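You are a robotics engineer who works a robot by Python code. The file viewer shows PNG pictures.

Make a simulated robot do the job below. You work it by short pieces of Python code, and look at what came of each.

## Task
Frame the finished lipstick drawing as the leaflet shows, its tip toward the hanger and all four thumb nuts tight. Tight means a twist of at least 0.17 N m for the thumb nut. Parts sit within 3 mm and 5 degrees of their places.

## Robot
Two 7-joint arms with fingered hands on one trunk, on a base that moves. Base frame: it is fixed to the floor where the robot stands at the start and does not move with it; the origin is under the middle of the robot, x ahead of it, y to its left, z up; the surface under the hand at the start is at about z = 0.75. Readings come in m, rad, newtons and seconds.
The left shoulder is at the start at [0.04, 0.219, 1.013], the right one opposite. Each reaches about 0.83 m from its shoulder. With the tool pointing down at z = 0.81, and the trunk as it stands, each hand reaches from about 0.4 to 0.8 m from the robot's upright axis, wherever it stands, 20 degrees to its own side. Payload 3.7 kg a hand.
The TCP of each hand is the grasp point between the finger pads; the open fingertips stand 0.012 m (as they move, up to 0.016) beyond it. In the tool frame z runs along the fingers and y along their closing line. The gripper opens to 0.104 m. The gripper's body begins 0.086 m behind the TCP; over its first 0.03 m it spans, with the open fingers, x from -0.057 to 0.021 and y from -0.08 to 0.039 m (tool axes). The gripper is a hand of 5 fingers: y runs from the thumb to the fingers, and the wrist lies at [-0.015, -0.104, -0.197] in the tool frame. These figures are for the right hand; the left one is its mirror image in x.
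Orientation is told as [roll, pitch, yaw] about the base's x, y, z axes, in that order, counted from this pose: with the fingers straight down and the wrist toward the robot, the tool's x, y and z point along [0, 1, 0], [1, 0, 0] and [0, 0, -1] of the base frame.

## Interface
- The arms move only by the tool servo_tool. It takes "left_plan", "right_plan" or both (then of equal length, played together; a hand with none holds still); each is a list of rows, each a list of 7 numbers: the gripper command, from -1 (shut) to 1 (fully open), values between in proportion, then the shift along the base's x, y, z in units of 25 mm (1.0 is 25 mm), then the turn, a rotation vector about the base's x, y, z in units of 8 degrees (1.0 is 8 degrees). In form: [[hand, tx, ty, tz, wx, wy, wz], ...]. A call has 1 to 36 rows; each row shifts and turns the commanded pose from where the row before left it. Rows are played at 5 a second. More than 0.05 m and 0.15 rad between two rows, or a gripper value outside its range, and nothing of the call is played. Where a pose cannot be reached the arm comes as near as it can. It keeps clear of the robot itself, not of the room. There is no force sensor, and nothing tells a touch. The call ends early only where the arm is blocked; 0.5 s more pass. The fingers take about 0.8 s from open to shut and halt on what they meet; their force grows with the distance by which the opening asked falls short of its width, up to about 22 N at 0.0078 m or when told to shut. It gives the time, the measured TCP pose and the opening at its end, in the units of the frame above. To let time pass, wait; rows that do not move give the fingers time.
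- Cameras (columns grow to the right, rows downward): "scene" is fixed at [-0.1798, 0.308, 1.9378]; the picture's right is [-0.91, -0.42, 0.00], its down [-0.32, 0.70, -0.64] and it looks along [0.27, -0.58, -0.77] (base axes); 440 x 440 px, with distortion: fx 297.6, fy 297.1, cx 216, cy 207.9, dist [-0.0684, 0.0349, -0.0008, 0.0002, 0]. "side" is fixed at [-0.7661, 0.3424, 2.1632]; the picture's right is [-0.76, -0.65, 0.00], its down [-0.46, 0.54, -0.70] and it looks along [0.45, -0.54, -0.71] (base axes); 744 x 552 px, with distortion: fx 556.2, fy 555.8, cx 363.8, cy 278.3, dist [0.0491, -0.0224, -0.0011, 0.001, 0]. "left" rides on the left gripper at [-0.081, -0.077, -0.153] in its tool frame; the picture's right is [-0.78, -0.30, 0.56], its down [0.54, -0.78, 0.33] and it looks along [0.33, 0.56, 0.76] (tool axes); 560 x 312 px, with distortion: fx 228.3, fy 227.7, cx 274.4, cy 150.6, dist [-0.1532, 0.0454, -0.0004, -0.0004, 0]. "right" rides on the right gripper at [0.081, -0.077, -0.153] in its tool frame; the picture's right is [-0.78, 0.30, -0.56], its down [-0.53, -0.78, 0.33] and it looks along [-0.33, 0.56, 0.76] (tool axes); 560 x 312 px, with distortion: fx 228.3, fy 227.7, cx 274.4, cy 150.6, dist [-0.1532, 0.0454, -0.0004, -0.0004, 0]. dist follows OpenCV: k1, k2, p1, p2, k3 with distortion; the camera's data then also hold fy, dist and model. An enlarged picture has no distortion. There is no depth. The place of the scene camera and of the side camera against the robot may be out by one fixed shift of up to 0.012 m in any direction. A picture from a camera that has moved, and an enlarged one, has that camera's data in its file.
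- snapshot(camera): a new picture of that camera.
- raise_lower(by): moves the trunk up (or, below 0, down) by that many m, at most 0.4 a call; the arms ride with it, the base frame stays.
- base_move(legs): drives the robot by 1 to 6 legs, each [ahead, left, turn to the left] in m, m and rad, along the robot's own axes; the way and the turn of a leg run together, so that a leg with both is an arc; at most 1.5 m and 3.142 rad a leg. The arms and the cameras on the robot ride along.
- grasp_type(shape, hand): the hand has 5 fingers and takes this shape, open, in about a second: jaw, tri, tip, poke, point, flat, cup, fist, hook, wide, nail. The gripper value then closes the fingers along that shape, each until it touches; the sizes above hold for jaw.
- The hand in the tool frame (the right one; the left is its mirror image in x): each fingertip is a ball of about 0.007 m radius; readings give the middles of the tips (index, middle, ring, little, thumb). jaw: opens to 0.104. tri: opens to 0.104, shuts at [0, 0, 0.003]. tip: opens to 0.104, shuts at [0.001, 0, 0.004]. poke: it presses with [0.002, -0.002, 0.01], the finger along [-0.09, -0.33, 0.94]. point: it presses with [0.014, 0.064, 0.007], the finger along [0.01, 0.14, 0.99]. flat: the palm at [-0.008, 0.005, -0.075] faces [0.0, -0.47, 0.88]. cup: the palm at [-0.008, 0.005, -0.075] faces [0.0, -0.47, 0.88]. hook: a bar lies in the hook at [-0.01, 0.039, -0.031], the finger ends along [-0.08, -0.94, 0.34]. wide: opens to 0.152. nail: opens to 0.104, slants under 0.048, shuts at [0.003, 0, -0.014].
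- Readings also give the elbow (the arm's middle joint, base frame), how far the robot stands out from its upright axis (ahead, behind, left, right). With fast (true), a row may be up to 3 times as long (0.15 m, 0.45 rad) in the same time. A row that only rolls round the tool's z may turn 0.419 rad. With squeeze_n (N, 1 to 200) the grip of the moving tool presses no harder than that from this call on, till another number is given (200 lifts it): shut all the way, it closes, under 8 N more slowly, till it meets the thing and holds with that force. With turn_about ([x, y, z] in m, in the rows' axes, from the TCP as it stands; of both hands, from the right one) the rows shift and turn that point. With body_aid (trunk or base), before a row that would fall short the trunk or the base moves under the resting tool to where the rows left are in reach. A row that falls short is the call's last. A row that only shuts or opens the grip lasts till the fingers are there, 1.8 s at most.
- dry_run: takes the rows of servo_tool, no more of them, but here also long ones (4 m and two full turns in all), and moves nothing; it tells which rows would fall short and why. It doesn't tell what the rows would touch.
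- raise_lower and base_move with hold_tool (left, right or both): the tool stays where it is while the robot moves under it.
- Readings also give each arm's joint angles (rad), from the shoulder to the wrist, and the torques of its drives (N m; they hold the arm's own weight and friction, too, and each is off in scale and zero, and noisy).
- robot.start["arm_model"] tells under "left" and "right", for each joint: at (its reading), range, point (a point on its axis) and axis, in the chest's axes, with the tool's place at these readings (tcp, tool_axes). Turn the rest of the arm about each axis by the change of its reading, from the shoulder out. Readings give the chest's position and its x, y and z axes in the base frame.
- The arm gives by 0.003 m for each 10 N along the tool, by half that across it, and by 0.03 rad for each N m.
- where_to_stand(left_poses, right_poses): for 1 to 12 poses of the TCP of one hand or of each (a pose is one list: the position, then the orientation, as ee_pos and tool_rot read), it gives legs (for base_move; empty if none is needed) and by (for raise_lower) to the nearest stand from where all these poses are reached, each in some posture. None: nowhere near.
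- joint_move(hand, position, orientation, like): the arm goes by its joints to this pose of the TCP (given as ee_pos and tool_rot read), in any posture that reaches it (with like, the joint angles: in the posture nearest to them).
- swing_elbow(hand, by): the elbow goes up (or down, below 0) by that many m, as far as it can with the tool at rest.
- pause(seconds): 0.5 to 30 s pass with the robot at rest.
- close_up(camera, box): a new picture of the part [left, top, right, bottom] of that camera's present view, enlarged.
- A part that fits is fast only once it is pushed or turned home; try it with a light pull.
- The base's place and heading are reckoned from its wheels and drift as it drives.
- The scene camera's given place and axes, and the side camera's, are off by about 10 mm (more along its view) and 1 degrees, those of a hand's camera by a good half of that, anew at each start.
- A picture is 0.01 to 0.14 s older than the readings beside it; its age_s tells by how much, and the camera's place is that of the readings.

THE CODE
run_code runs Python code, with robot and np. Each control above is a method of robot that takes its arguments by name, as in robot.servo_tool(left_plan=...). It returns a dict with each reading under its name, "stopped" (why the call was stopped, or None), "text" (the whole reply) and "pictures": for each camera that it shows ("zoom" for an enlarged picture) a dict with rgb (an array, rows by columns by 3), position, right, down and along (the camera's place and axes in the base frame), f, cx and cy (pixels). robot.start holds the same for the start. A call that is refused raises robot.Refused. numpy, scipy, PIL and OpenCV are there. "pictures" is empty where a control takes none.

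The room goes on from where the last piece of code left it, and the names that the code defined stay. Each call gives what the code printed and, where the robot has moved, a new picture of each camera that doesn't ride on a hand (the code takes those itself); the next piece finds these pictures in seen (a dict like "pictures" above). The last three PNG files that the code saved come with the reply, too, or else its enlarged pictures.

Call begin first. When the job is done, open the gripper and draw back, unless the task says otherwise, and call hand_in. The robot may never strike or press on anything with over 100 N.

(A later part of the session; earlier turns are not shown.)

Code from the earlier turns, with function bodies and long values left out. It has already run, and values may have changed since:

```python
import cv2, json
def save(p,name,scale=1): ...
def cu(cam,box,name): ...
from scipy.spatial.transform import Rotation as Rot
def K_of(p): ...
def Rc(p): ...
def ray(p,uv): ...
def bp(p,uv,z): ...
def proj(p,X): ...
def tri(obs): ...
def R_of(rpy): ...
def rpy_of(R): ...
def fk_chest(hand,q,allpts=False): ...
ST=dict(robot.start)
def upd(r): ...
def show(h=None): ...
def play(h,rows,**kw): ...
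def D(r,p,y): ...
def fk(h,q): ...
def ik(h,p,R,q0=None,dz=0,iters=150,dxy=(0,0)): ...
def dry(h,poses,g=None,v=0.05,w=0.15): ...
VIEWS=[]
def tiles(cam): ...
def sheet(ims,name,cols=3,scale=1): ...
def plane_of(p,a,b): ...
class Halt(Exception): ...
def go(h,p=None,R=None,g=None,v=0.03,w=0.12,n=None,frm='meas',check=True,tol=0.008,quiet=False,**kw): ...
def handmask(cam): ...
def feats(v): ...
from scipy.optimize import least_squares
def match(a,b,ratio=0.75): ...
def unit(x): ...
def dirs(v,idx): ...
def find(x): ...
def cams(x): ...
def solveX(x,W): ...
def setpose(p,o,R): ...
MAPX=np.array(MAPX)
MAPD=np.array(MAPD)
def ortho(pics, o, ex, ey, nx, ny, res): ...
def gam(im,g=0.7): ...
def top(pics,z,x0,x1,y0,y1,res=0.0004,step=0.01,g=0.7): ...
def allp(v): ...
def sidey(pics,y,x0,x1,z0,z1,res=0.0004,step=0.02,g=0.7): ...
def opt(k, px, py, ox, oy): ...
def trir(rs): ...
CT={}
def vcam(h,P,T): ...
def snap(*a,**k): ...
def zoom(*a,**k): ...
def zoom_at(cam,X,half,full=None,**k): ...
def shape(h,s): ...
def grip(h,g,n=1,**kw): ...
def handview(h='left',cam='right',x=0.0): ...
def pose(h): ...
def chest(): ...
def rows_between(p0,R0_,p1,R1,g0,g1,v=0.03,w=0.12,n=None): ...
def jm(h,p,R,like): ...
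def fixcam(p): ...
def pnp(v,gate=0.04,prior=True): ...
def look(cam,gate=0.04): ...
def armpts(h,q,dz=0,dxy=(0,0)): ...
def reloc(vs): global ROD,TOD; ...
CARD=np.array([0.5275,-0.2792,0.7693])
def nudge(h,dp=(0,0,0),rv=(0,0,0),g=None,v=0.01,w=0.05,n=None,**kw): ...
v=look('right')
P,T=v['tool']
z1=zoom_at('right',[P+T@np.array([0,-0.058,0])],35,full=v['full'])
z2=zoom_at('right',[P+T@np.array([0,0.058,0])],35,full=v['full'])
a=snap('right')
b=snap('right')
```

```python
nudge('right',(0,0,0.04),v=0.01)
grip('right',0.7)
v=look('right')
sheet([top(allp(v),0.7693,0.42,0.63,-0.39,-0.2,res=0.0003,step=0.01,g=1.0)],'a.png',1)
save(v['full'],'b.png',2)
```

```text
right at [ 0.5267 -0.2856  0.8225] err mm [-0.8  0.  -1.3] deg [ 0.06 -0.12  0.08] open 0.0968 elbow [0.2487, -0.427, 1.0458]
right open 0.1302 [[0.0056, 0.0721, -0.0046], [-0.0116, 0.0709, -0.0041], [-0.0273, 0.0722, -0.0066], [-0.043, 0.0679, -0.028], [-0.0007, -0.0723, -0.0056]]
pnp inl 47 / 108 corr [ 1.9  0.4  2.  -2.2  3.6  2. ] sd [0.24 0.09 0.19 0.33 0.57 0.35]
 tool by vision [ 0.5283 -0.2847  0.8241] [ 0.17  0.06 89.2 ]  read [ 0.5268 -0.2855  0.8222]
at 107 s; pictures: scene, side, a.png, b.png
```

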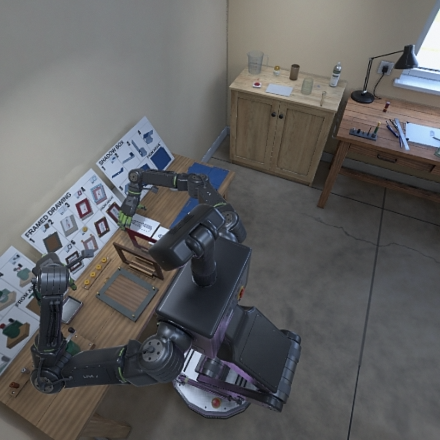

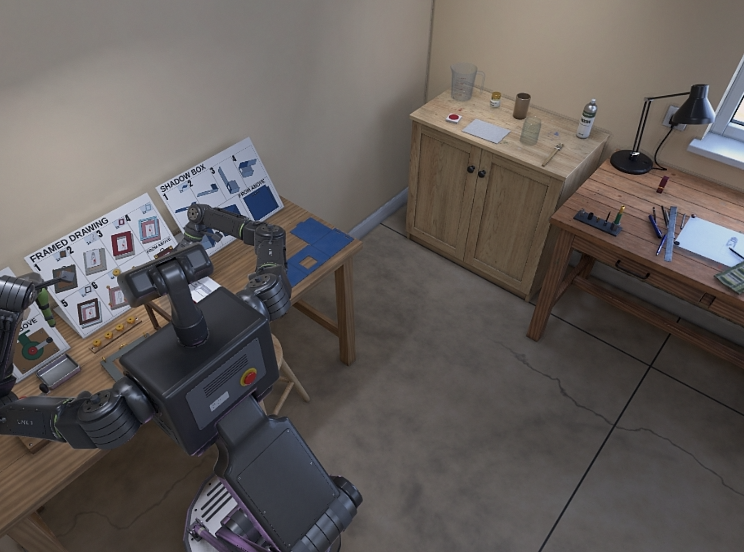

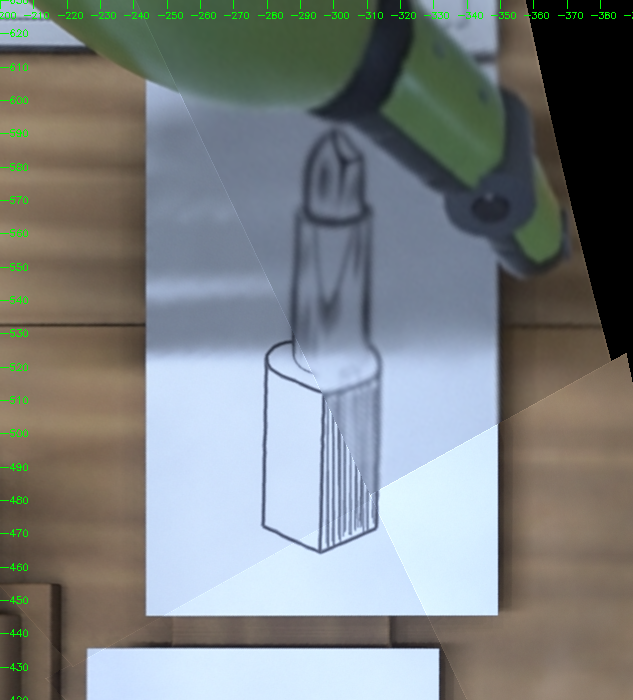

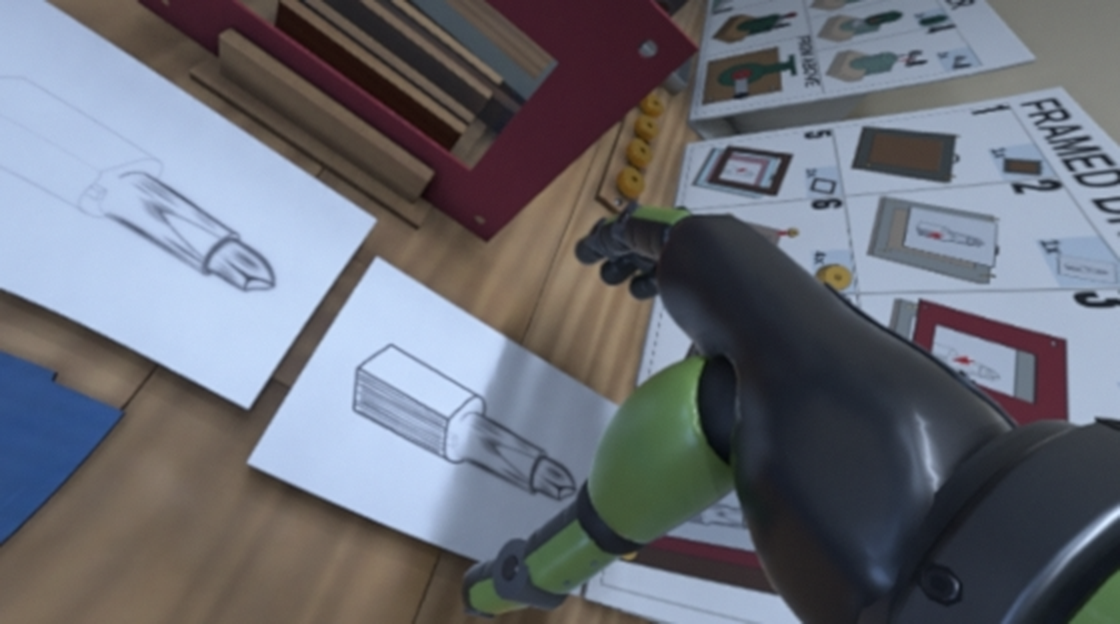

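```python
from scipy.ndimage import map_coordinates, gaussian_filter1d
keep=~((MAPX[:,0]>0.44)&(MAPX[:,0]<0.615)&(MAPX[:,1]<-0.22)&(MAPX[:,1]>-0.34)&(MAPX[:,2]<0.775))
keep&=~((MAPX[:,0]>0.26)&(MAPX[:,0]<0.51)&(MAPX[:,1]<-0.085)&(MAPX[:,1]>-0.2)&(MAPX[:,2]>0.783))
MAPX,MAPD=MAPX[keep],MAPD[keep]
def rect(a,b,z=0,sides='fnlr'):
    S={'f':((a,-b,z),(a,b,z)),'n':((-a,-b,z),(-a,b,z)),'l':((-a,b,z),(a,b,z)),'r':((-a,-b,z),(a,-b,z))}
    return [S[s] for s in sides]
def samp(segs,ds=0.004):
    X=[];Tn=[]
    for a,b in segs:
        a,b=np.array(a,float),np.array(b,float);L=np.linalg.norm(b-a);n=max(1,int(L/ds))
        for s in (np.arange(n)+0.5)/n: X.append(a+(b-a)*s);Tn.append((b-a)/L)
    return np.array(X),np.array(Tn)
def circ(c,r,n=16):
    th=np.arange(n+1)*2*np.pi/n;P=np.array(c)+np.c_[r*np.cos(th),r*np.sin(th),0*th]/np.cos(np.pi/n);return [(P[i],P[i+1]) for i in range(n)]
def edgefit(pics,segs,p,R,search=(0.006,0.003,0.0015,0.001),prior=(0.01,0.01,0.01,0.1,0.1,0.1),ds=0.004,thr=6,verbose=True):
    Xo,To=samp(segs,ds);p0,R0_=np.array(p,float),R.copy();x=np.zeros(6);prior=np.array(prior,float)
    def tf(x): return p0+x[:3],Rot.from_rotvec(x[3:]).as_matrix()@R0_
    for s in search:
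        pp,RR=tf(x);Xw=Xo@RR.T+pp;Tw=To@RR.T;obs=[]
        for pc in pics:
            im=np.asarray(pc['rgb']).astype(np.float32);H,Wd=im.shape[:2];dep=(Xw-pc['position'])@Rc(pc)[:,2]
            uv=proj(pc,Xw);tn=unit(proj(pc,Xw+0.001*Tw)-uv);nn=np.c_[-tn[:,1],tn[:,0]];I=[];M=[]
            for k in range(len(Xo)):
                if dep[k]<0.02: continue
                r=max(3,s*pc['f']/dep[k]);m=r+4
                if not(m*abs(nn[k,0])+3<uv[k,0]<Wd-1-m*abs(nn[k,0])-3 and m*abs(nn[k,1])+3<uv[k,1]<H-1-m*abs(nn[k,1])-3): continue
                ss=np.arange(-r-2,r+2.01,0.5);pts=uv[k]+ss[:,None,None]*nn[k]+np.array([-2,-1,0,1,2])[None,:,None]*tn[k]
                pr=np.stack([map_coordinates(im[...,c],[pts[...,1],pts[...,0]],order=1,mode='nearest').mean(1) for c in range(3)],1)
                g=np.linalg.norm(gaussian_filter1d(pr,1.5,axis=0,order=1,mode='nearest'),axis=1)*2
                gw=g*np.exp(-0.5*(ss/(1.2*r))**2);j=np.argmax(gw[3:-3])+3
                while 3<j<len(g)-4 and max(g[j-1],g[j+1])>g[j]: j+=1 if g[j+1]>g[j-1] else -1
                if g[j]<thr or j<=3 or j>=len(g)-4: continue
                d=0.5*(g[j-1]-g[j+1])/(g[j-1]-2*g[j]+g[j+1]-1e-9);I.append(k);M.append(uv[k]+(ss[j]+0.5*d)*nn[k])
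            if I: obs.append((pc,np.array(I),np.array(M),nn[I],dep[I]/pc['f']))
        def res(x):
            pp,RR=tf(x);Xw=Xo@RR.T+pp
            return np.concatenate([((proj(pc,Xw[I])-M)*nn).sum(1)*sc for pc,I,M,nn,sc in obs])
        for c in (s/2,s/4,max(s/8,0.0002)):
            w=1/(1+(res(x)/c)**2);sol=least_squares(lambda x:np.r_[res(x)*w/0.0003,x/prior],x);x=sol.x
    e=res(x);pp,RR=tf(x);sd=np.sqrt(np.diag(np.linalg.inv(sol.jac.T@sol.jac)))
    if verbose: print('fit',pp,'rpy',Rot.from_matrix(RR).as_euler('xyz',degrees=True).round(2),'inl',(np.abs(e)<0.0004).sum(),'/',len(e),'sd',(sd*1000).round(2))
    return pp,RR
def overlay(pc,segs,p,R,col=(0,255,0),scale=2,im=None):
    if im is None: im=cv2.resize(np.asarray(pc['rgb']).astype(np.uint8),None,fx=scale,fy=scale,interpolation=cv2.INTER_CUBIC)
    Xo,_=samp(segs,0.002);Xw=Xo@R.T+p;ok=(Xw-pc['position'])@Rc(pc)[:,2]>0.02
    for u in (proj(pc,Xw)[ok]+0.5)*scale-0.5:
        if np.abs(u).max()<1e4: cv2.circle(im,(int(round(u[0])),int(round(u[1]))),1 if scale>1 else 0,col,-1)
    return im
def Rz(d): return Rot.from_rotvec([0,0,np.radians(d)]).as_matrix()
CARDSEG=rect(0.0825,0.0525)
pc_,Rc_=edgefit(v['tiles'],CARDSEG,[0.5275,-0.2965,0.7693],np.eye(3))
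for k in(1,10,17): edgefit(VIEWS[k]['tiles'],CARDSEG,CARD,np.eye(3))
BSEG=rect(0.108,0.08)+rect(0.0835,0.0535)
PB,RB=edgefit(sum([VIEWS[k]['tiles'] for k in(0,2,3,4,6,16,18)],[]),BSEG,[0.3858,0.0195,0.7652],Rz(-4.78),search=(0.002,0.001,0.001))
for k in(0,3,6,18): edgefit(VIEWS[k]['tiles'],BSEG,PB,RB,search=(0.002,0.001,0.001))
```

```text
fit [ 0.528  -0.2967  0.7699] rpy [0.41 0.16 0.08] inl 79 / 79 sd [ 0.08  0.24  4.83 85.93  4.21  2.02]
fit [ 0.5267 -0.2787  0.7707] rpy [ 0.12 -0.03 -0.09] inl 132 / 132 sd [0.21 0.11 0.37 2.54 1.73 0.8 ]
fit [ 0.5271 -0.2788  0.7704] rpy [-0.02  0.11 -0.15] inl 91 / 91 sd [0.24 0.12 0.52 3.45 3.66 0.94]
fit [ 0.5272 -0.279   0.77  ] rpy [ 0.06  0.02 -0.14] inl 125 / 125 sd [0.08 0.04 0.24 3.39 2.03 0.63]
fit [0.3864 0.0198 0.7652] rpy [ 0.05  0.31 -4.9 ] inl 1495 / 1849 sd [0.02 0.02 0.04 0.7  0.62 0.21]
fit [0.3863 0.0196 0.7651] rpy [ 0.33  0.22 -4.84] inl 219 / 293 sd [0.07 0.06 0.13 3.21 1.77 0.46]
fit [0.3864 0.0195 0.7659] rpy [ 1.73  0.16 -4.91] inl 198 / 236 sd [0.04 0.07 0.27 5.54 1.91 0.52]
fit [0.3859 0.0199 0.7646] rpy [-0.13 -0.1  -4.82] inl 209 / 278 sd [0.07 0.04 0.14 1.43 2.28 0.62]
fit [0.3864 0.0201 0.7657] rpy [-0.4   0.26 -4.81] inl 243 / 305 sd [0.05 0.05 0.21 1.92 2.11 0.6 ]
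at 107 s; pictures: none, as the robot has not moved
```

```python
PB=np.array([0.3862,0.0198,0.7652]);RB=Rz(-4.85)
def toolest(h):
    f=snap(h);T=Rc(f)@CT[h][1].T;return f['position']-T@CT[h][0],T
def cardpose(p,R,prior=(0.01,0.01,0.003,0.1,0.1,0.1),s=(0.006,0.003,0.0015,0.001)):
    f=snap('right');zs=[zoom('right',b) for b in ([100,70,290,176],[100,170,290,276],[230,110,400,205])]
    pp,RR=edgefit(zs,CARDSEG,p,R,prior=prior,search=s);P,T=toolest('right')
    print('  in tool',T.T@(pp-P),Rot.from_matrix(D(0,0,90)@T.T@RR).as_euler('xyz',degrees=True).round(2),'tool',P)
    return pp,RR,overlay(f,CARDSEG,pp,RR)
grip('right',0.58)
P,T=toolest('right');nudge('right',np.array([0.5275,-0.2965,0.785])-P,rv=(0,0,0.85),v=0.015)
P,T=toolest('right');nudge('right',np.array([0.5275,-0.2965,0.7655])-P,v=0.005)
pc_,Rc_,i1=cardpose([0.528,-0.2967,0.7695],np.eye(3))
nudge('right',(0,0.027,0),v=0.003)
pc_,Rc_,i2=cardpose([0.528,-0.277,0.7695],np.eye(3));print(ST['right_fingertips'])
sheet([i1,i2],'a.png',1)
```

```text
right open 0.1211 [[0.0056, 0.0659, -0.0019], [-0.0107, 0.0664, 0.0], [-0.0266, 0.0661, -0.0043], [-0.0432, 0.0651, -0.0251], [0.0003, -0.0672, -0.0033]]
right at [ 0.5276 -0.2982  0.7857] err mm [-0.5 -1.  -0.5] deg [-0.23 -0.06  0.26] open 0.1211 elbow [0.2532, -0.4155, 1.03]
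right at [ 0.5286 -0.2973  0.7667] err mm [ 0.9 -0.3  0.7] deg [-0.23 -0.06  0.26] open 0.1211 elbow [0.2551, -0.4066, 1.0206]
fit [ 0.5265 -0.2974  0.7717] rpy [-2.09 -0.02 -0.03] inl 99 / 101 sd [ 0.06  0.18  0.79 11.36  2.59  1.65]
  in tool [ 0.0009 -0.0002 -0.0059] [-1.88  0.06 -0.11] tool [ 0.5275 -0.2972  0.7658]
right at [ 0.5279 -0.2697  0.7644] err mm [ 0.3  0.3 -1.6] deg [-0.23 -0.06  0.26] open 0.1211 elbow [0.2593, -0.4067, 1.0228]
fit [ 0.527  -0.277   0.7693] rpy [-0.49 -0.02 -0.48] inl 96 / 96 sd [ 0.06  0.18  1.35 21.91  2.99  1.7 ]
  in tool [ 0.0004 -0.0077 -0.0042] [-0.26  0.05 -0.54] tool [ 0.5273 -0.2693  0.7651]
[[0.0056, 0.0659, -0.0019], [-0.0107, 0.0664, 0.0], [-0.0266, 0.0661, -0.0043], [-0.0432, 0.0651, -0.0251], [-0.0002, -0.0679, -0.0025]]
at 113 s; pictures: scene, side, a.png
```

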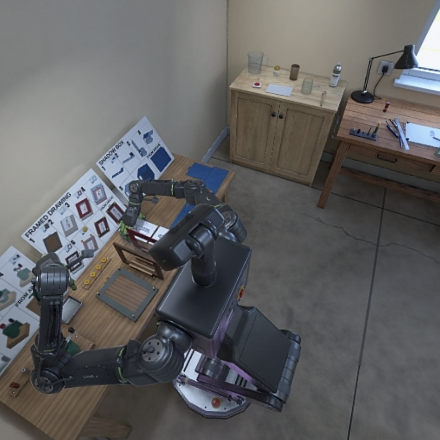

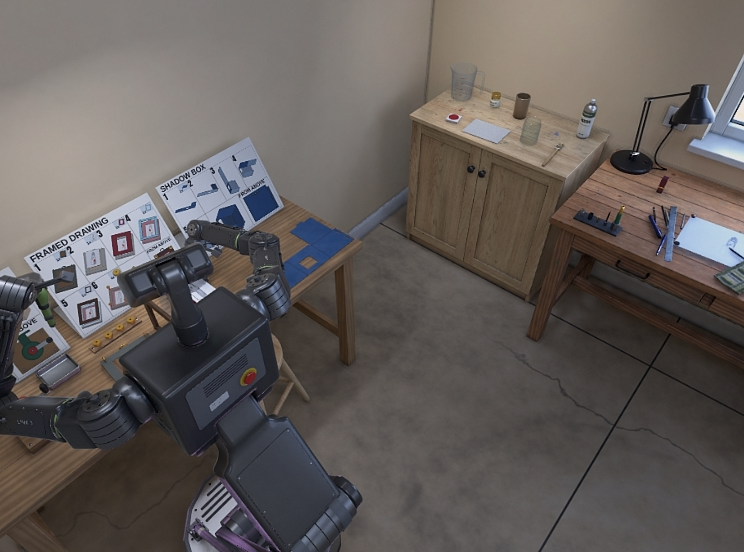

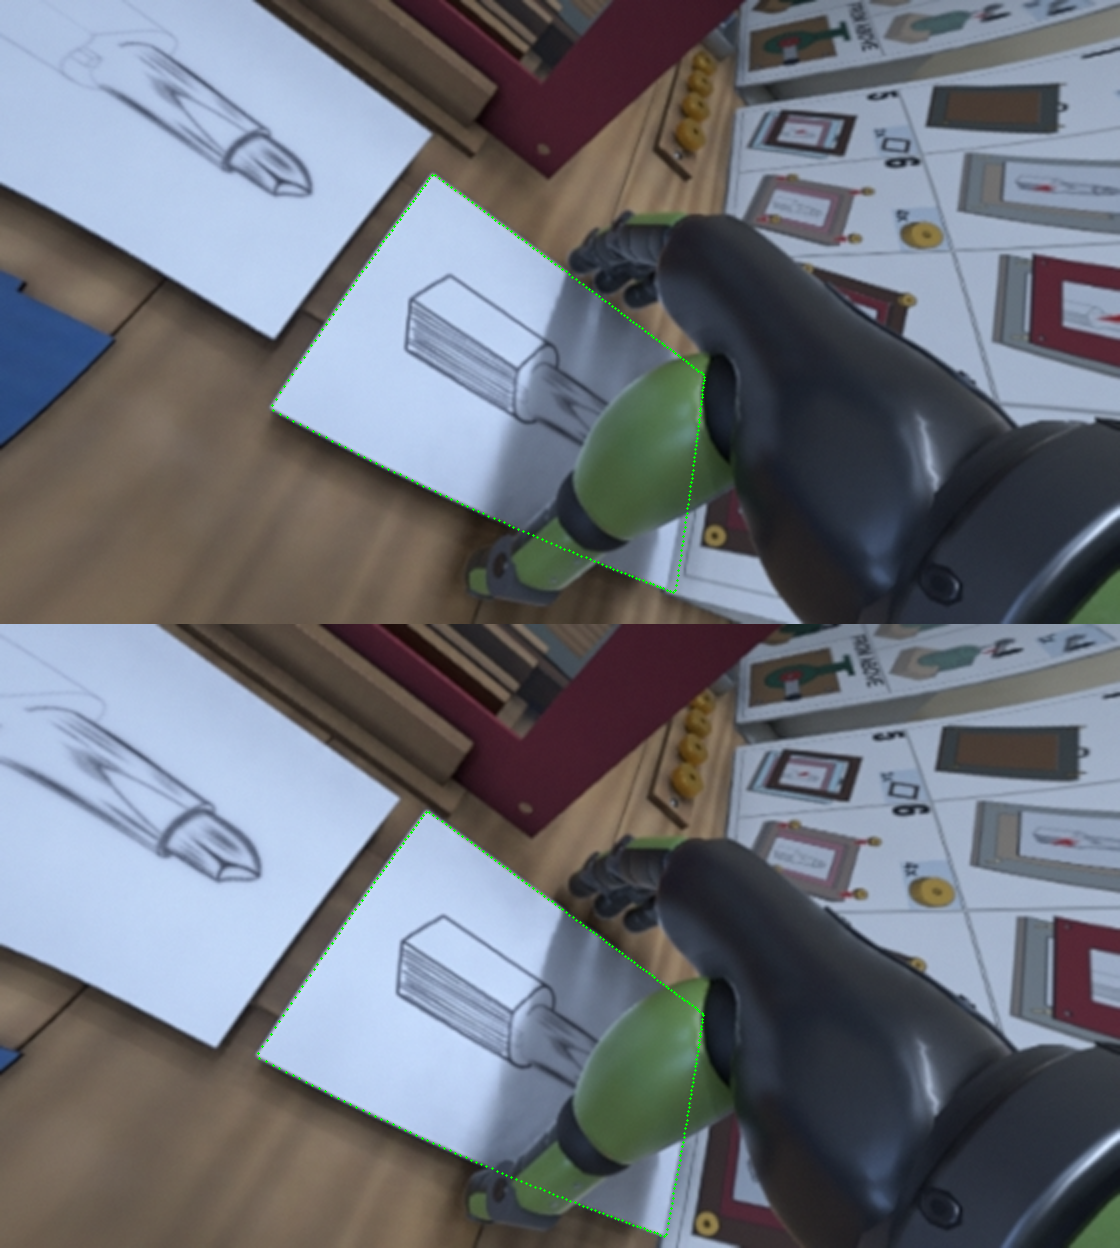

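```python
RES=0.00025
def card_ortho(pics,p,R): return ortho(pics,p+R@np.array([0.0825,0.0525,0]),-R[:,1],-R[:,0],420,660,RES)
CT_T=cv2.cvtColor(card_ortho(allp(VIEWS[17]),np.array([0.5275,-0.2791,0.7693]),Rz(-0.1)),cv2.COLOR_RGB2GRAY)
def hp(g): g=g.astype(np.float32);return cv2.GaussianBlur(g,(0,0),1.2)/(cv2.GaussianBlur(g,(0,0),10)+1)
TP=hp(CT_T);PTS=cv2.goodFeaturesToTrack(np.clip(TP*200,0,255).astype(np.uint8)[20:-20,20:-20],60,0.05,14)[:,0].astype(int)+20
def cardfit(pics,p,R,segs=None):
    p=np.array(p,float)
    for it,sr in enumerate((30,12,5,4)):
        obs=[]
        for pc in pics:
            o=cv2.cvtColor(card_ortho([pc],p,R),cv2.COLOR_RGB2GRAY);g=hp(o)
            for u,w in PTS:
                h=14
                if u-h-sr<0 or w-h-sr<0 or u+h+sr>=420 or w+h+sr>=660 or o[w-h-3:w+h+4,u-h-3:u+h+4].min()==0: continue
                m=cv2.matchTemplate(g[w-h-sr:w+h+sr+1,u-h-sr:u+h+sr+1],TP[w-h:w+h+1,u-h:u+h+1],cv2.TM_CCOEFF_NORMED);_,mx,_,(a,b)=cv2.minMaxLoc(m)
                if mx<0.75 or min(a,b)==0 or max(a,b)==2*sr: continue
                da=0.5*(m[b,a-1]-m[b,a+1])/(m[b,a-1]-2*mx+m[b,a+1]-1e-9);db=0.5*(m[b-1,a]-m[b+1,a])/(m[b-1,a]-2*mx+m[b+1,a]-1e-9)
                Xm=p+R@np.array([0.0825-(w+b+db-sr)*RES,0.0525-(u+a+da-sr)*RES,0]);obs.append((pc['position'],unit(Xm-pc['position']),np.array([0.0825-w*RES,0.0525-u*RES,0])))
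        O,Dd,Xo=map(np.array,zip(*obs))
        def res(x): return np.cross(p+x[:3]+Xo@(Rot.from_rotvec(x[3:]).as_matrix()@R).T-O,Dd)
        x=np.zeros(6)
        for c in(0.003,0.001,0.0003):
            w=1/(1+(np.linalg.norm(res(x),axis=1)/c)**2);x=least_squares(lambda x:np.r_[(res(x)*w[:,None]).ravel()/0.0002,x/np.array([0.01]*3+[0.02 if it<2 else 0.05]*3)],x).x
        p,R=p+x[:3],Rot.from_rotvec(x[3:]).as_matrix()@R
    return p,R,len(obs)
def cardpose(p,R):
    f=snap('right');zs=[zoom('right',b) for b in ([100,70,290,176],[100,170,290,276],[180,120,320,230])]
    pp,RR,n=cardfit(zs[2:],p,R)
    # edges with the drawing's centre as a strong prior
    c=np.array([-0.03,0,0]);segs=[(np.array(a)-c,np.array(b)-c) for a,b in CARDSEG]
    p2,RR=edgefit(zs,segs,pp+RR@c,RR,prior=(0.0002,0.0002,0.0002,0.05,0.05,0.05),search=(0.004,0.002,0.001),verbose=False);pp=p2-RR@c
    P,T=toolest('right')
    print('card',pp,Rot.from_matrix(RR).as_euler('xyz',degrees=True).round(2),n,'  in tool',T.T@(pp-P),Rot.from_matrix(D(0,0,90)@T.T@RR).as_euler('xyz',degrees=True).round(2),'tool',P)
    return pp,RR,overlay(f,CARDSEG,pp,RR)
nudge('right',(0,-0.0075,0.001),rv=(0,0,-0.4),v=0.003)
pc_,Rc_,i1=cardpose(pc_,Rz(-0.5))
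grip('right',0.36,squeeze_n=3)
pc_,Rc_,i1=cardpose(pc_,Rc_)
nudge('right',(0,0,0.004),v=0.004);print(ST['right_fingertips'])
pc_,Rc_,i2=cardpose(pc_+[0,0,0.002],Rc_)
sheet([i1,i2],'a.png',1)
```

```text
right at [ 0.5286 -0.2766  0.7662] err mm [ 1.   0.9 -0.8] deg [-0.12 -0.06  0.26] open 0.1211 elbow [0.2547, -0.4093, 1.0226]
card [ 0.5273 -0.2767  0.7686] [ 0.37 -0.03 -0.39] 31   in tool [ 0.0007 -0.0004 -0.0024] [ 0.5  -0.03 -0.  ] tool [ 0.528  -0.2763  0.7661]
right open 0.1039 [[0.0059, 0.0575, 0.0035], [-0.0114, 0.0587, 0.0045], [-0.027, 0.0561, 0.0003], [-0.0431, 0.0522, -0.0172], [0.0006, -0.0626, 0.0016]]
card [ 0.5267 -0.2791  0.7688] [ 0.3  -0.06 -0.96] 30   in tool [ 0.0011 -0.0026 -0.0016] [ 0.61 -0.03 -0.53] tool [ 0.5279 -0.2765  0.7671]
right at [ 0.5277 -0.2771  0.7698] err mm [ 0.1  0.4 -1.2] deg [-0.23  0.06  0.26] open 0.1045 elbow [0.2544, -0.4097, 1.0234]
[[0.0059, 0.0575, 0.0035], [-0.0114, 0.0587, 0.0045], [-0.027, 0.0561, 0.0003], [-0.0431, 0.0522, -0.0172], [0.0006, -0.0626, 0.0016]]
card [ 0.5258 -0.2789  0.7705] [ 0.56 -0.78 -0.68] 30   in tool [ 0.001  -0.0029 -0.0006] [ 0.79 -0.82 -0.41] tool [ 0.5268 -0.276   0.7699]
at 116 s; pictures: scene, side, a.png
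```

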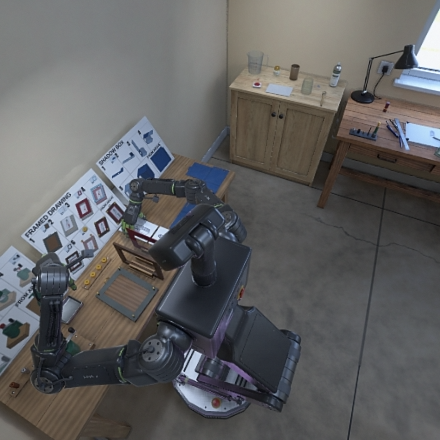

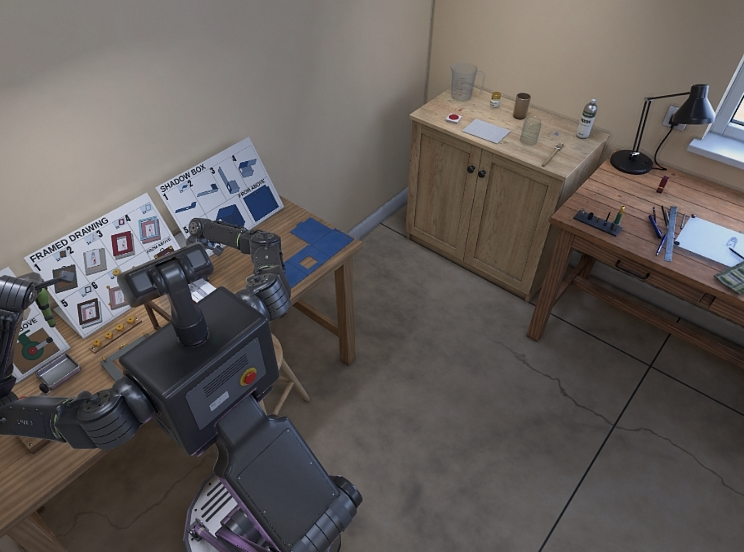

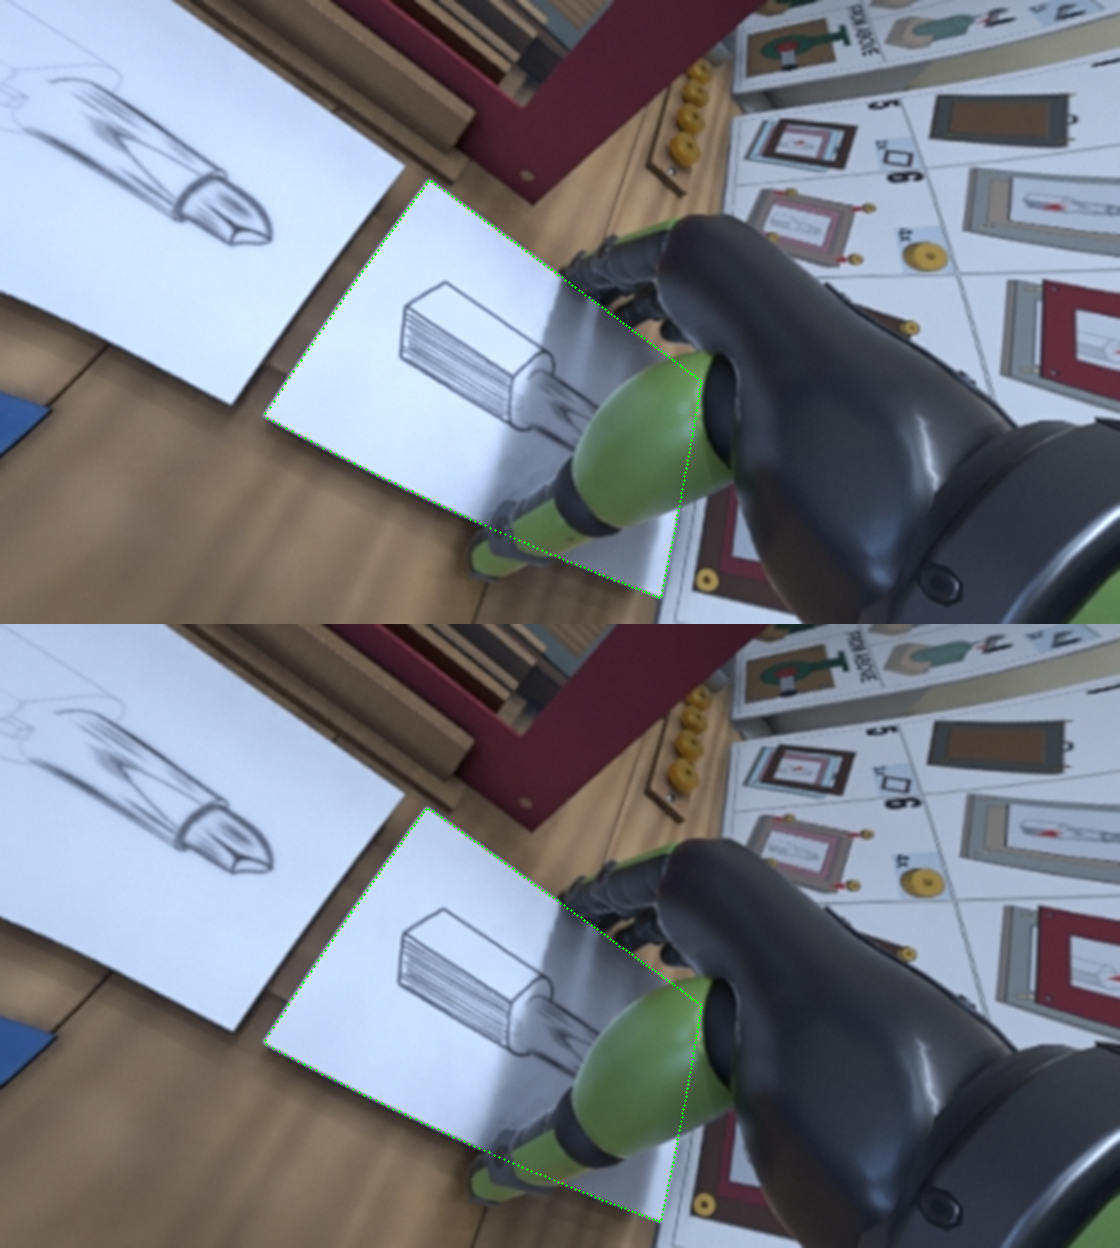

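```python
nudge('right',(0,0,0.004),v=0.004)
pc_,Rc_,i1=cardpose(pc_+[0,0,0.003],Rc_)
upd(robot.pause(seconds=2));print(ST['right_fingertips'],ST['right_opening'])
pc_,Rc_,i2=cardpose(pc_,Rc_)
sheet([i1,i2],'a.png',1)
```

```text
right at [ 0.5259 -0.277   0.7748] err mm [-1.7  0.5 -0.2] deg [-0.12 -0.06  0.26] open 0.0974 elbow [0.252, -0.4118, 1.0241]
card [ 0.525  -0.2787  0.7732] [ 1.48 -1.56 -1.07] 31   in tool [ 0.0012 -0.0025  0.0007] [ 1.68 -1.56 -0.73] tool [ 0.5263 -0.2763  0.7738]
[[0.0063, 0.0543, 0.0043], [-0.0114, 0.0587, 0.0045], [-0.0267, 0.0572, -0.0002], [-0.0431, 0.0522, -0.0172], [-0.0008, -0.0632, -0.0012]] 0.103
card [ 0.5257 -0.282   0.7701] [ 2.18 -0.02 -0.14] 30   in tool [ 0.0006 -0.0058  0.0041] [ 2.47 -0.03  0.21] tool [ 0.5264 -0.2761  0.7742]
at 119 s; pictures: scene, side, a.png
```

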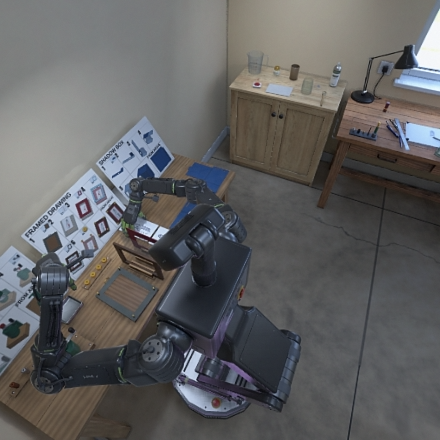

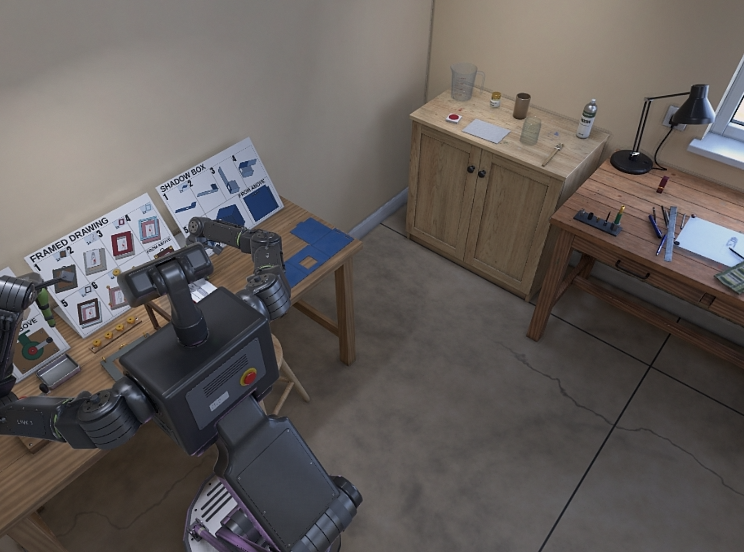

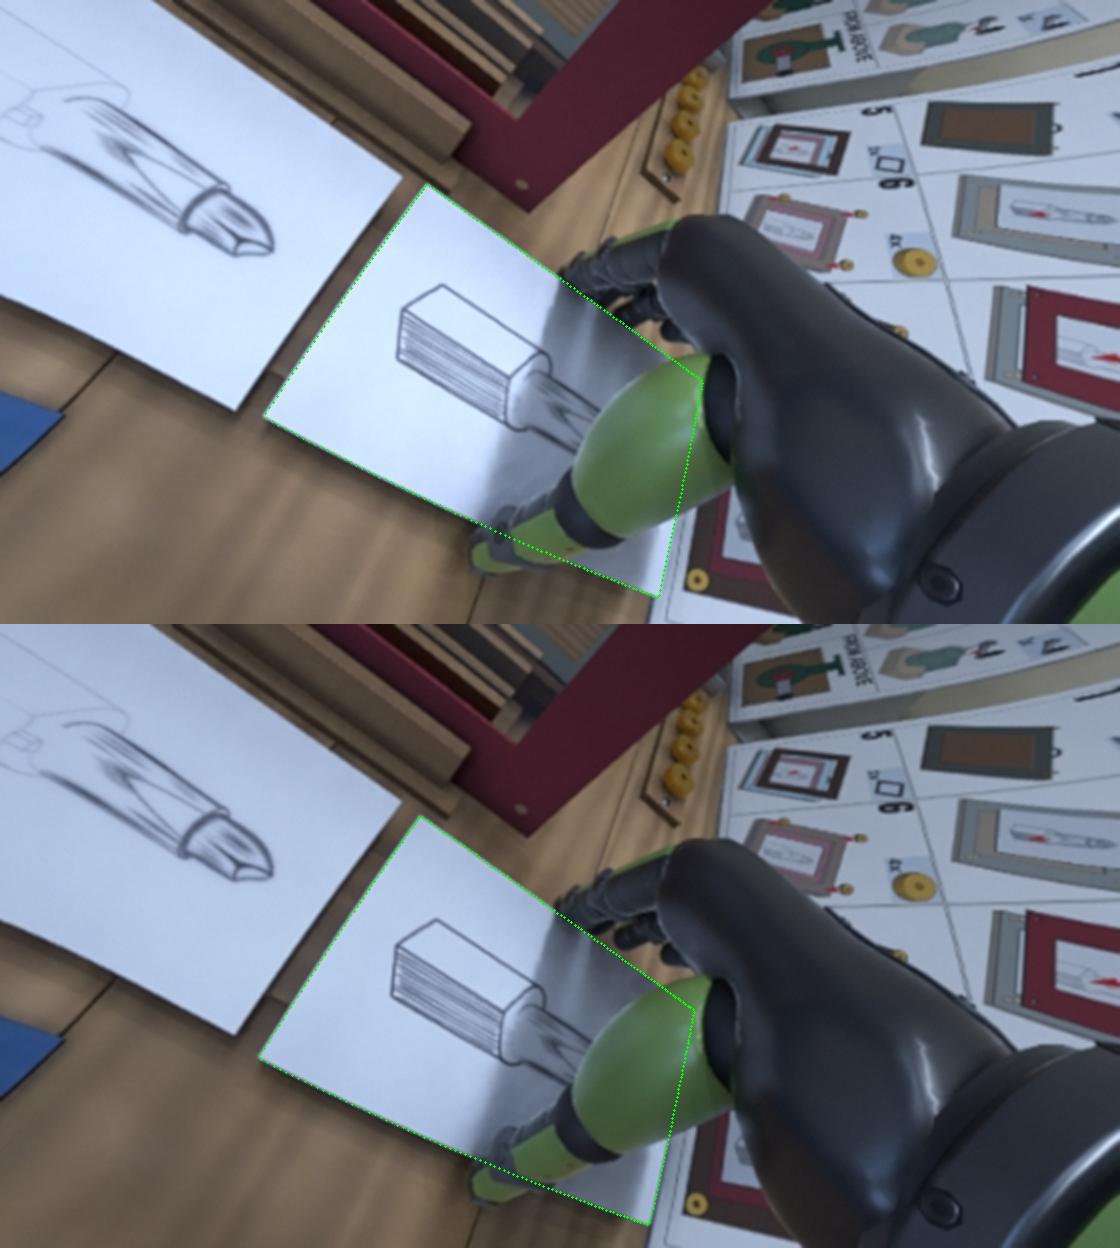

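```python
grip('right',0.58)
pc_,Rc_,i1=cardpose([0.5257,-0.282,0.769],np.eye(3))
P,T=toolest('right')
nudge('right',np.array([pc_[0],pc_[1]+0.001,0.7622])-P,v=0.005)
pc_,Rc_,i1=cardpose(pc_,Rc_)
grip('right',0.38,squeeze_n=1.5)
pc_,Rc_,i1=cardpose(pc_,Rc_)
nudge('right',(0,0,0.007),v=0.007);print(ST['right_fingertips'],ST['time_s'])
pc_,Rc_,i2=cardpose(pc_+[0,0,0.005],Rc_)
for k in range(3):
    upd(robot.pause(seconds=1));print(ST['right_fingertips'],ST['time_s'])
    pc_,Rc_,i2=cardpose(pc_,Rc_)
sheet([i1,i2],'a.png',1)
```

```text
right open 0.1161 [[0.0065, 0.0663, 0.0005], [-0.0105, 0.0672, 0.0002], [-0.0269, 0.0672, -0.004], [-0.043, 0.0647, -0.0254], [0.0004, -0.0672, -0.0031]]
card [ 0.5256 -0.2823  0.7691] [ 0.27 -0.02 -0.12] 31   in tool [ 0.0006 -0.0061  0.0047] [ 0.47 -0.03  0.23] tool [ 0.5263 -0.2763  0.7738]
right at [ 0.526  -0.2824  0.7621] err mm [-0.9  0.1 -1.2] deg [-0.12 -0.06  0.14] open 0.1161 elbow [0.2511, -0.4094, 1.0195]
card [ 0.5258 -0.2822  0.7691] [ 0.32 -0.07 -0.12] 31   in tool [ 0.0004 -0.0001 -0.0066] [ 0.49 -0.03  0.28] tool [ 0.5262 -0.2821  0.7625]
right open 0.1105 [[0.0068, 0.0588, 0.0023], [-0.0109, 0.062, 0.0025], [-0.027, 0.0564, 0.0001], [-0.0431, 0.052, -0.0168], [0.0001, -0.0638, -0.0012]]
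card [ 0.5261 -0.2857  0.7689] [ 0.2  -0.07  0.6 ] 31   in tool [ 0.0001 -0.0038 -0.0061] [ 0.37 -0.03  0.93] tool [ 0.5262 -0.2819  0.7627]
right at [ 0.5267 -0.2814  0.768 ] err mm [-0.2  1.1 -2.3] deg [-0.12 -0.06  0.26] open 0.1122 elbow [0.2528, -0.4106, 1.0233]
[[0.0057, 0.0583, 0.0038], [-0.0109, 0.062, 0.0025], [-0.0267, 0.055, -0.0002], [-0.0426, 0.0511, -0.0164], [0.0003, -0.0637, -0.0009]] 126.9
card [ 0.5256 -0.2845  0.7738] [-2.11 -3.52  0.59] 31   in tool [ 0.0001 -0.0036 -0.005 ] [-1.97 -3.5   0.94] tool [ 0.5258 -0.2809  0.7688]
[[0.0057, 0.0583, 0.0038], [-0.0109, 0.062, 0.0025], [-0.0267, 0.055, -0.0002], [-0.0426, 0.0511, -0.0164], [0.0001, -0.065, 0.0]] 127.9
card [ 0.5257 -0.2846  0.7738] [-2.25 -3.47  0.67] 30   in tool [ 0.0001 -0.0037 -0.005 ] [-2.12 -3.46  1.02] tool [ 0.5259 -0.2809  0.7687]
[[0.0057, 0.0583, 0.0038], [-0.0109, 0.062, 0.0025], [-0.0267, 0.055, -0.0002], [-0.0426, 0.0511, -0.0164], [0.0001, -0.065, 0.0]] 128.9
card [ 0.5257 -0.2846  0.7738] [-2.25 -3.45  0.66] 30   in tool [ 0.0001 -0.0037 -0.005 ] [-2.12 -3.44  1.01] tool [ 0.5259 -0.2809  0.7687]
[[0.0057, 0.0583, 0.0038], [-0.0109, 0.062, 0.0025], [-0.0267, 0.055, -0.0002], [-0.0428, 0.0521, -0.0154], [0.0001, -0.065, 0.0]] 129.9
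card [ 0.5257 -0.2847  0.7738] [-2.25 -3.46  0.65] 30   in tool [ 0.0001 -0.0037 -0.005 ] [-2.12 -3.45  1.  ] tool [ 0.5259 -0.281   0.7687]
at 130 s; pictures: scene, side, a.png
```

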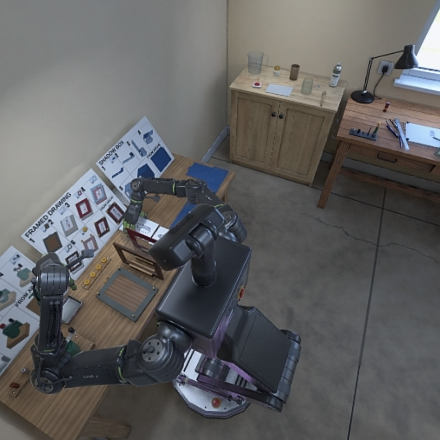

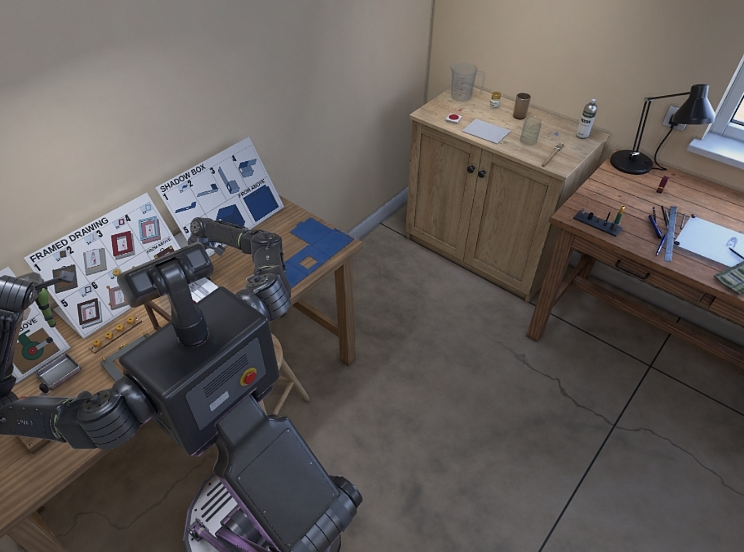

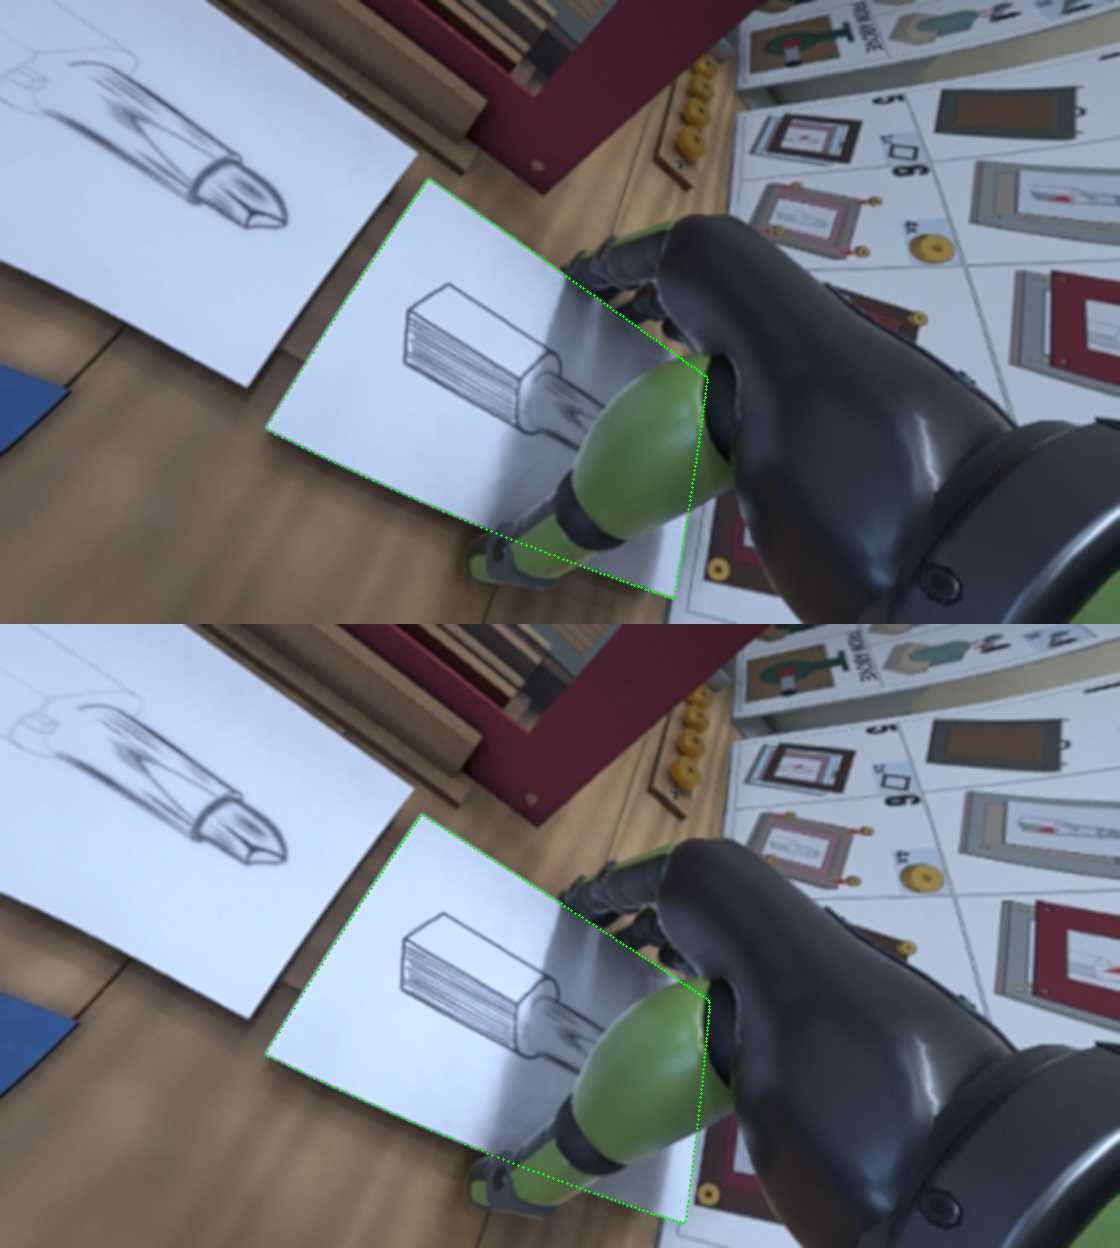

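```python
nudge('right',(0,0,0.010),v=0.005);print(ST['right_fingertips'],ST['time_s'])
pc_,Rc_,i1=cardpose(pc_+[0,0,0.008],Rc_)
for k in range(2):
    upd(robot.pause(seconds=1.5));print(ST['right_fingertips'],ST['time_s'])
    pc_,Rc_,i2=cardpose(pc_,Rc_)
sheet([i1,i2],'a.png',1)
```

```text
right at [ 0.5265 -0.2827  0.7792] err mm [-0.4 -0.2 -1.1] deg [-0.12 -0.06  0.26] open 0.1121 elbow [0.2536, -0.414, 1.0242]
[[0.0057, 0.0572, 0.0029], [-0.0109, 0.062, 0.0025], [-0.0269, 0.0588, -0.0005], [-0.0431, 0.0557, -0.0189], [-0.0001, -0.0628, -0.0002]] 130.7
card [ 0.526  -0.2859  0.7684] [ 0.33  0.01 -0.62] 30   in tool [-0.     -0.0037  0.0103] [ 0.47 -0.02 -0.27] tool [ 0.526  -0.2822  0.7787]
[[0.0057, 0.0572, 0.0029], [-0.0114, 0.0601, 0.004], [-0.0263, 0.0608, 0.0005], [-0.0426, 0.0584, -0.0199], [0.0003, -0.0589, 0.0019]] 132.6
card [ 0.526  -0.286   0.7683] [ 0.33 -0.   -0.62] 30   in tool [-0.     -0.0038  0.0102] [ 0.47 -0.03 -0.28] tool [ 0.526  -0.2821  0.7785]
[[0.0057, 0.0572, 0.0029], [-0.0114, 0.0601, 0.004], [-0.0263, 0.0608, 0.0005], [-0.0426, 0.0584, -0.0199], [0.0003, -0.0589, 0.0019]] 134.1
card [ 0.526  -0.286   0.7683] [ 0.33  0.   -0.62] 30   in tool [-0.     -0.0038  0.0102] [ 0.48 -0.03 -0.27] tool [ 0.526  -0.2821  0.7785]
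at 134 s; pictures: scene, side, a.png
```

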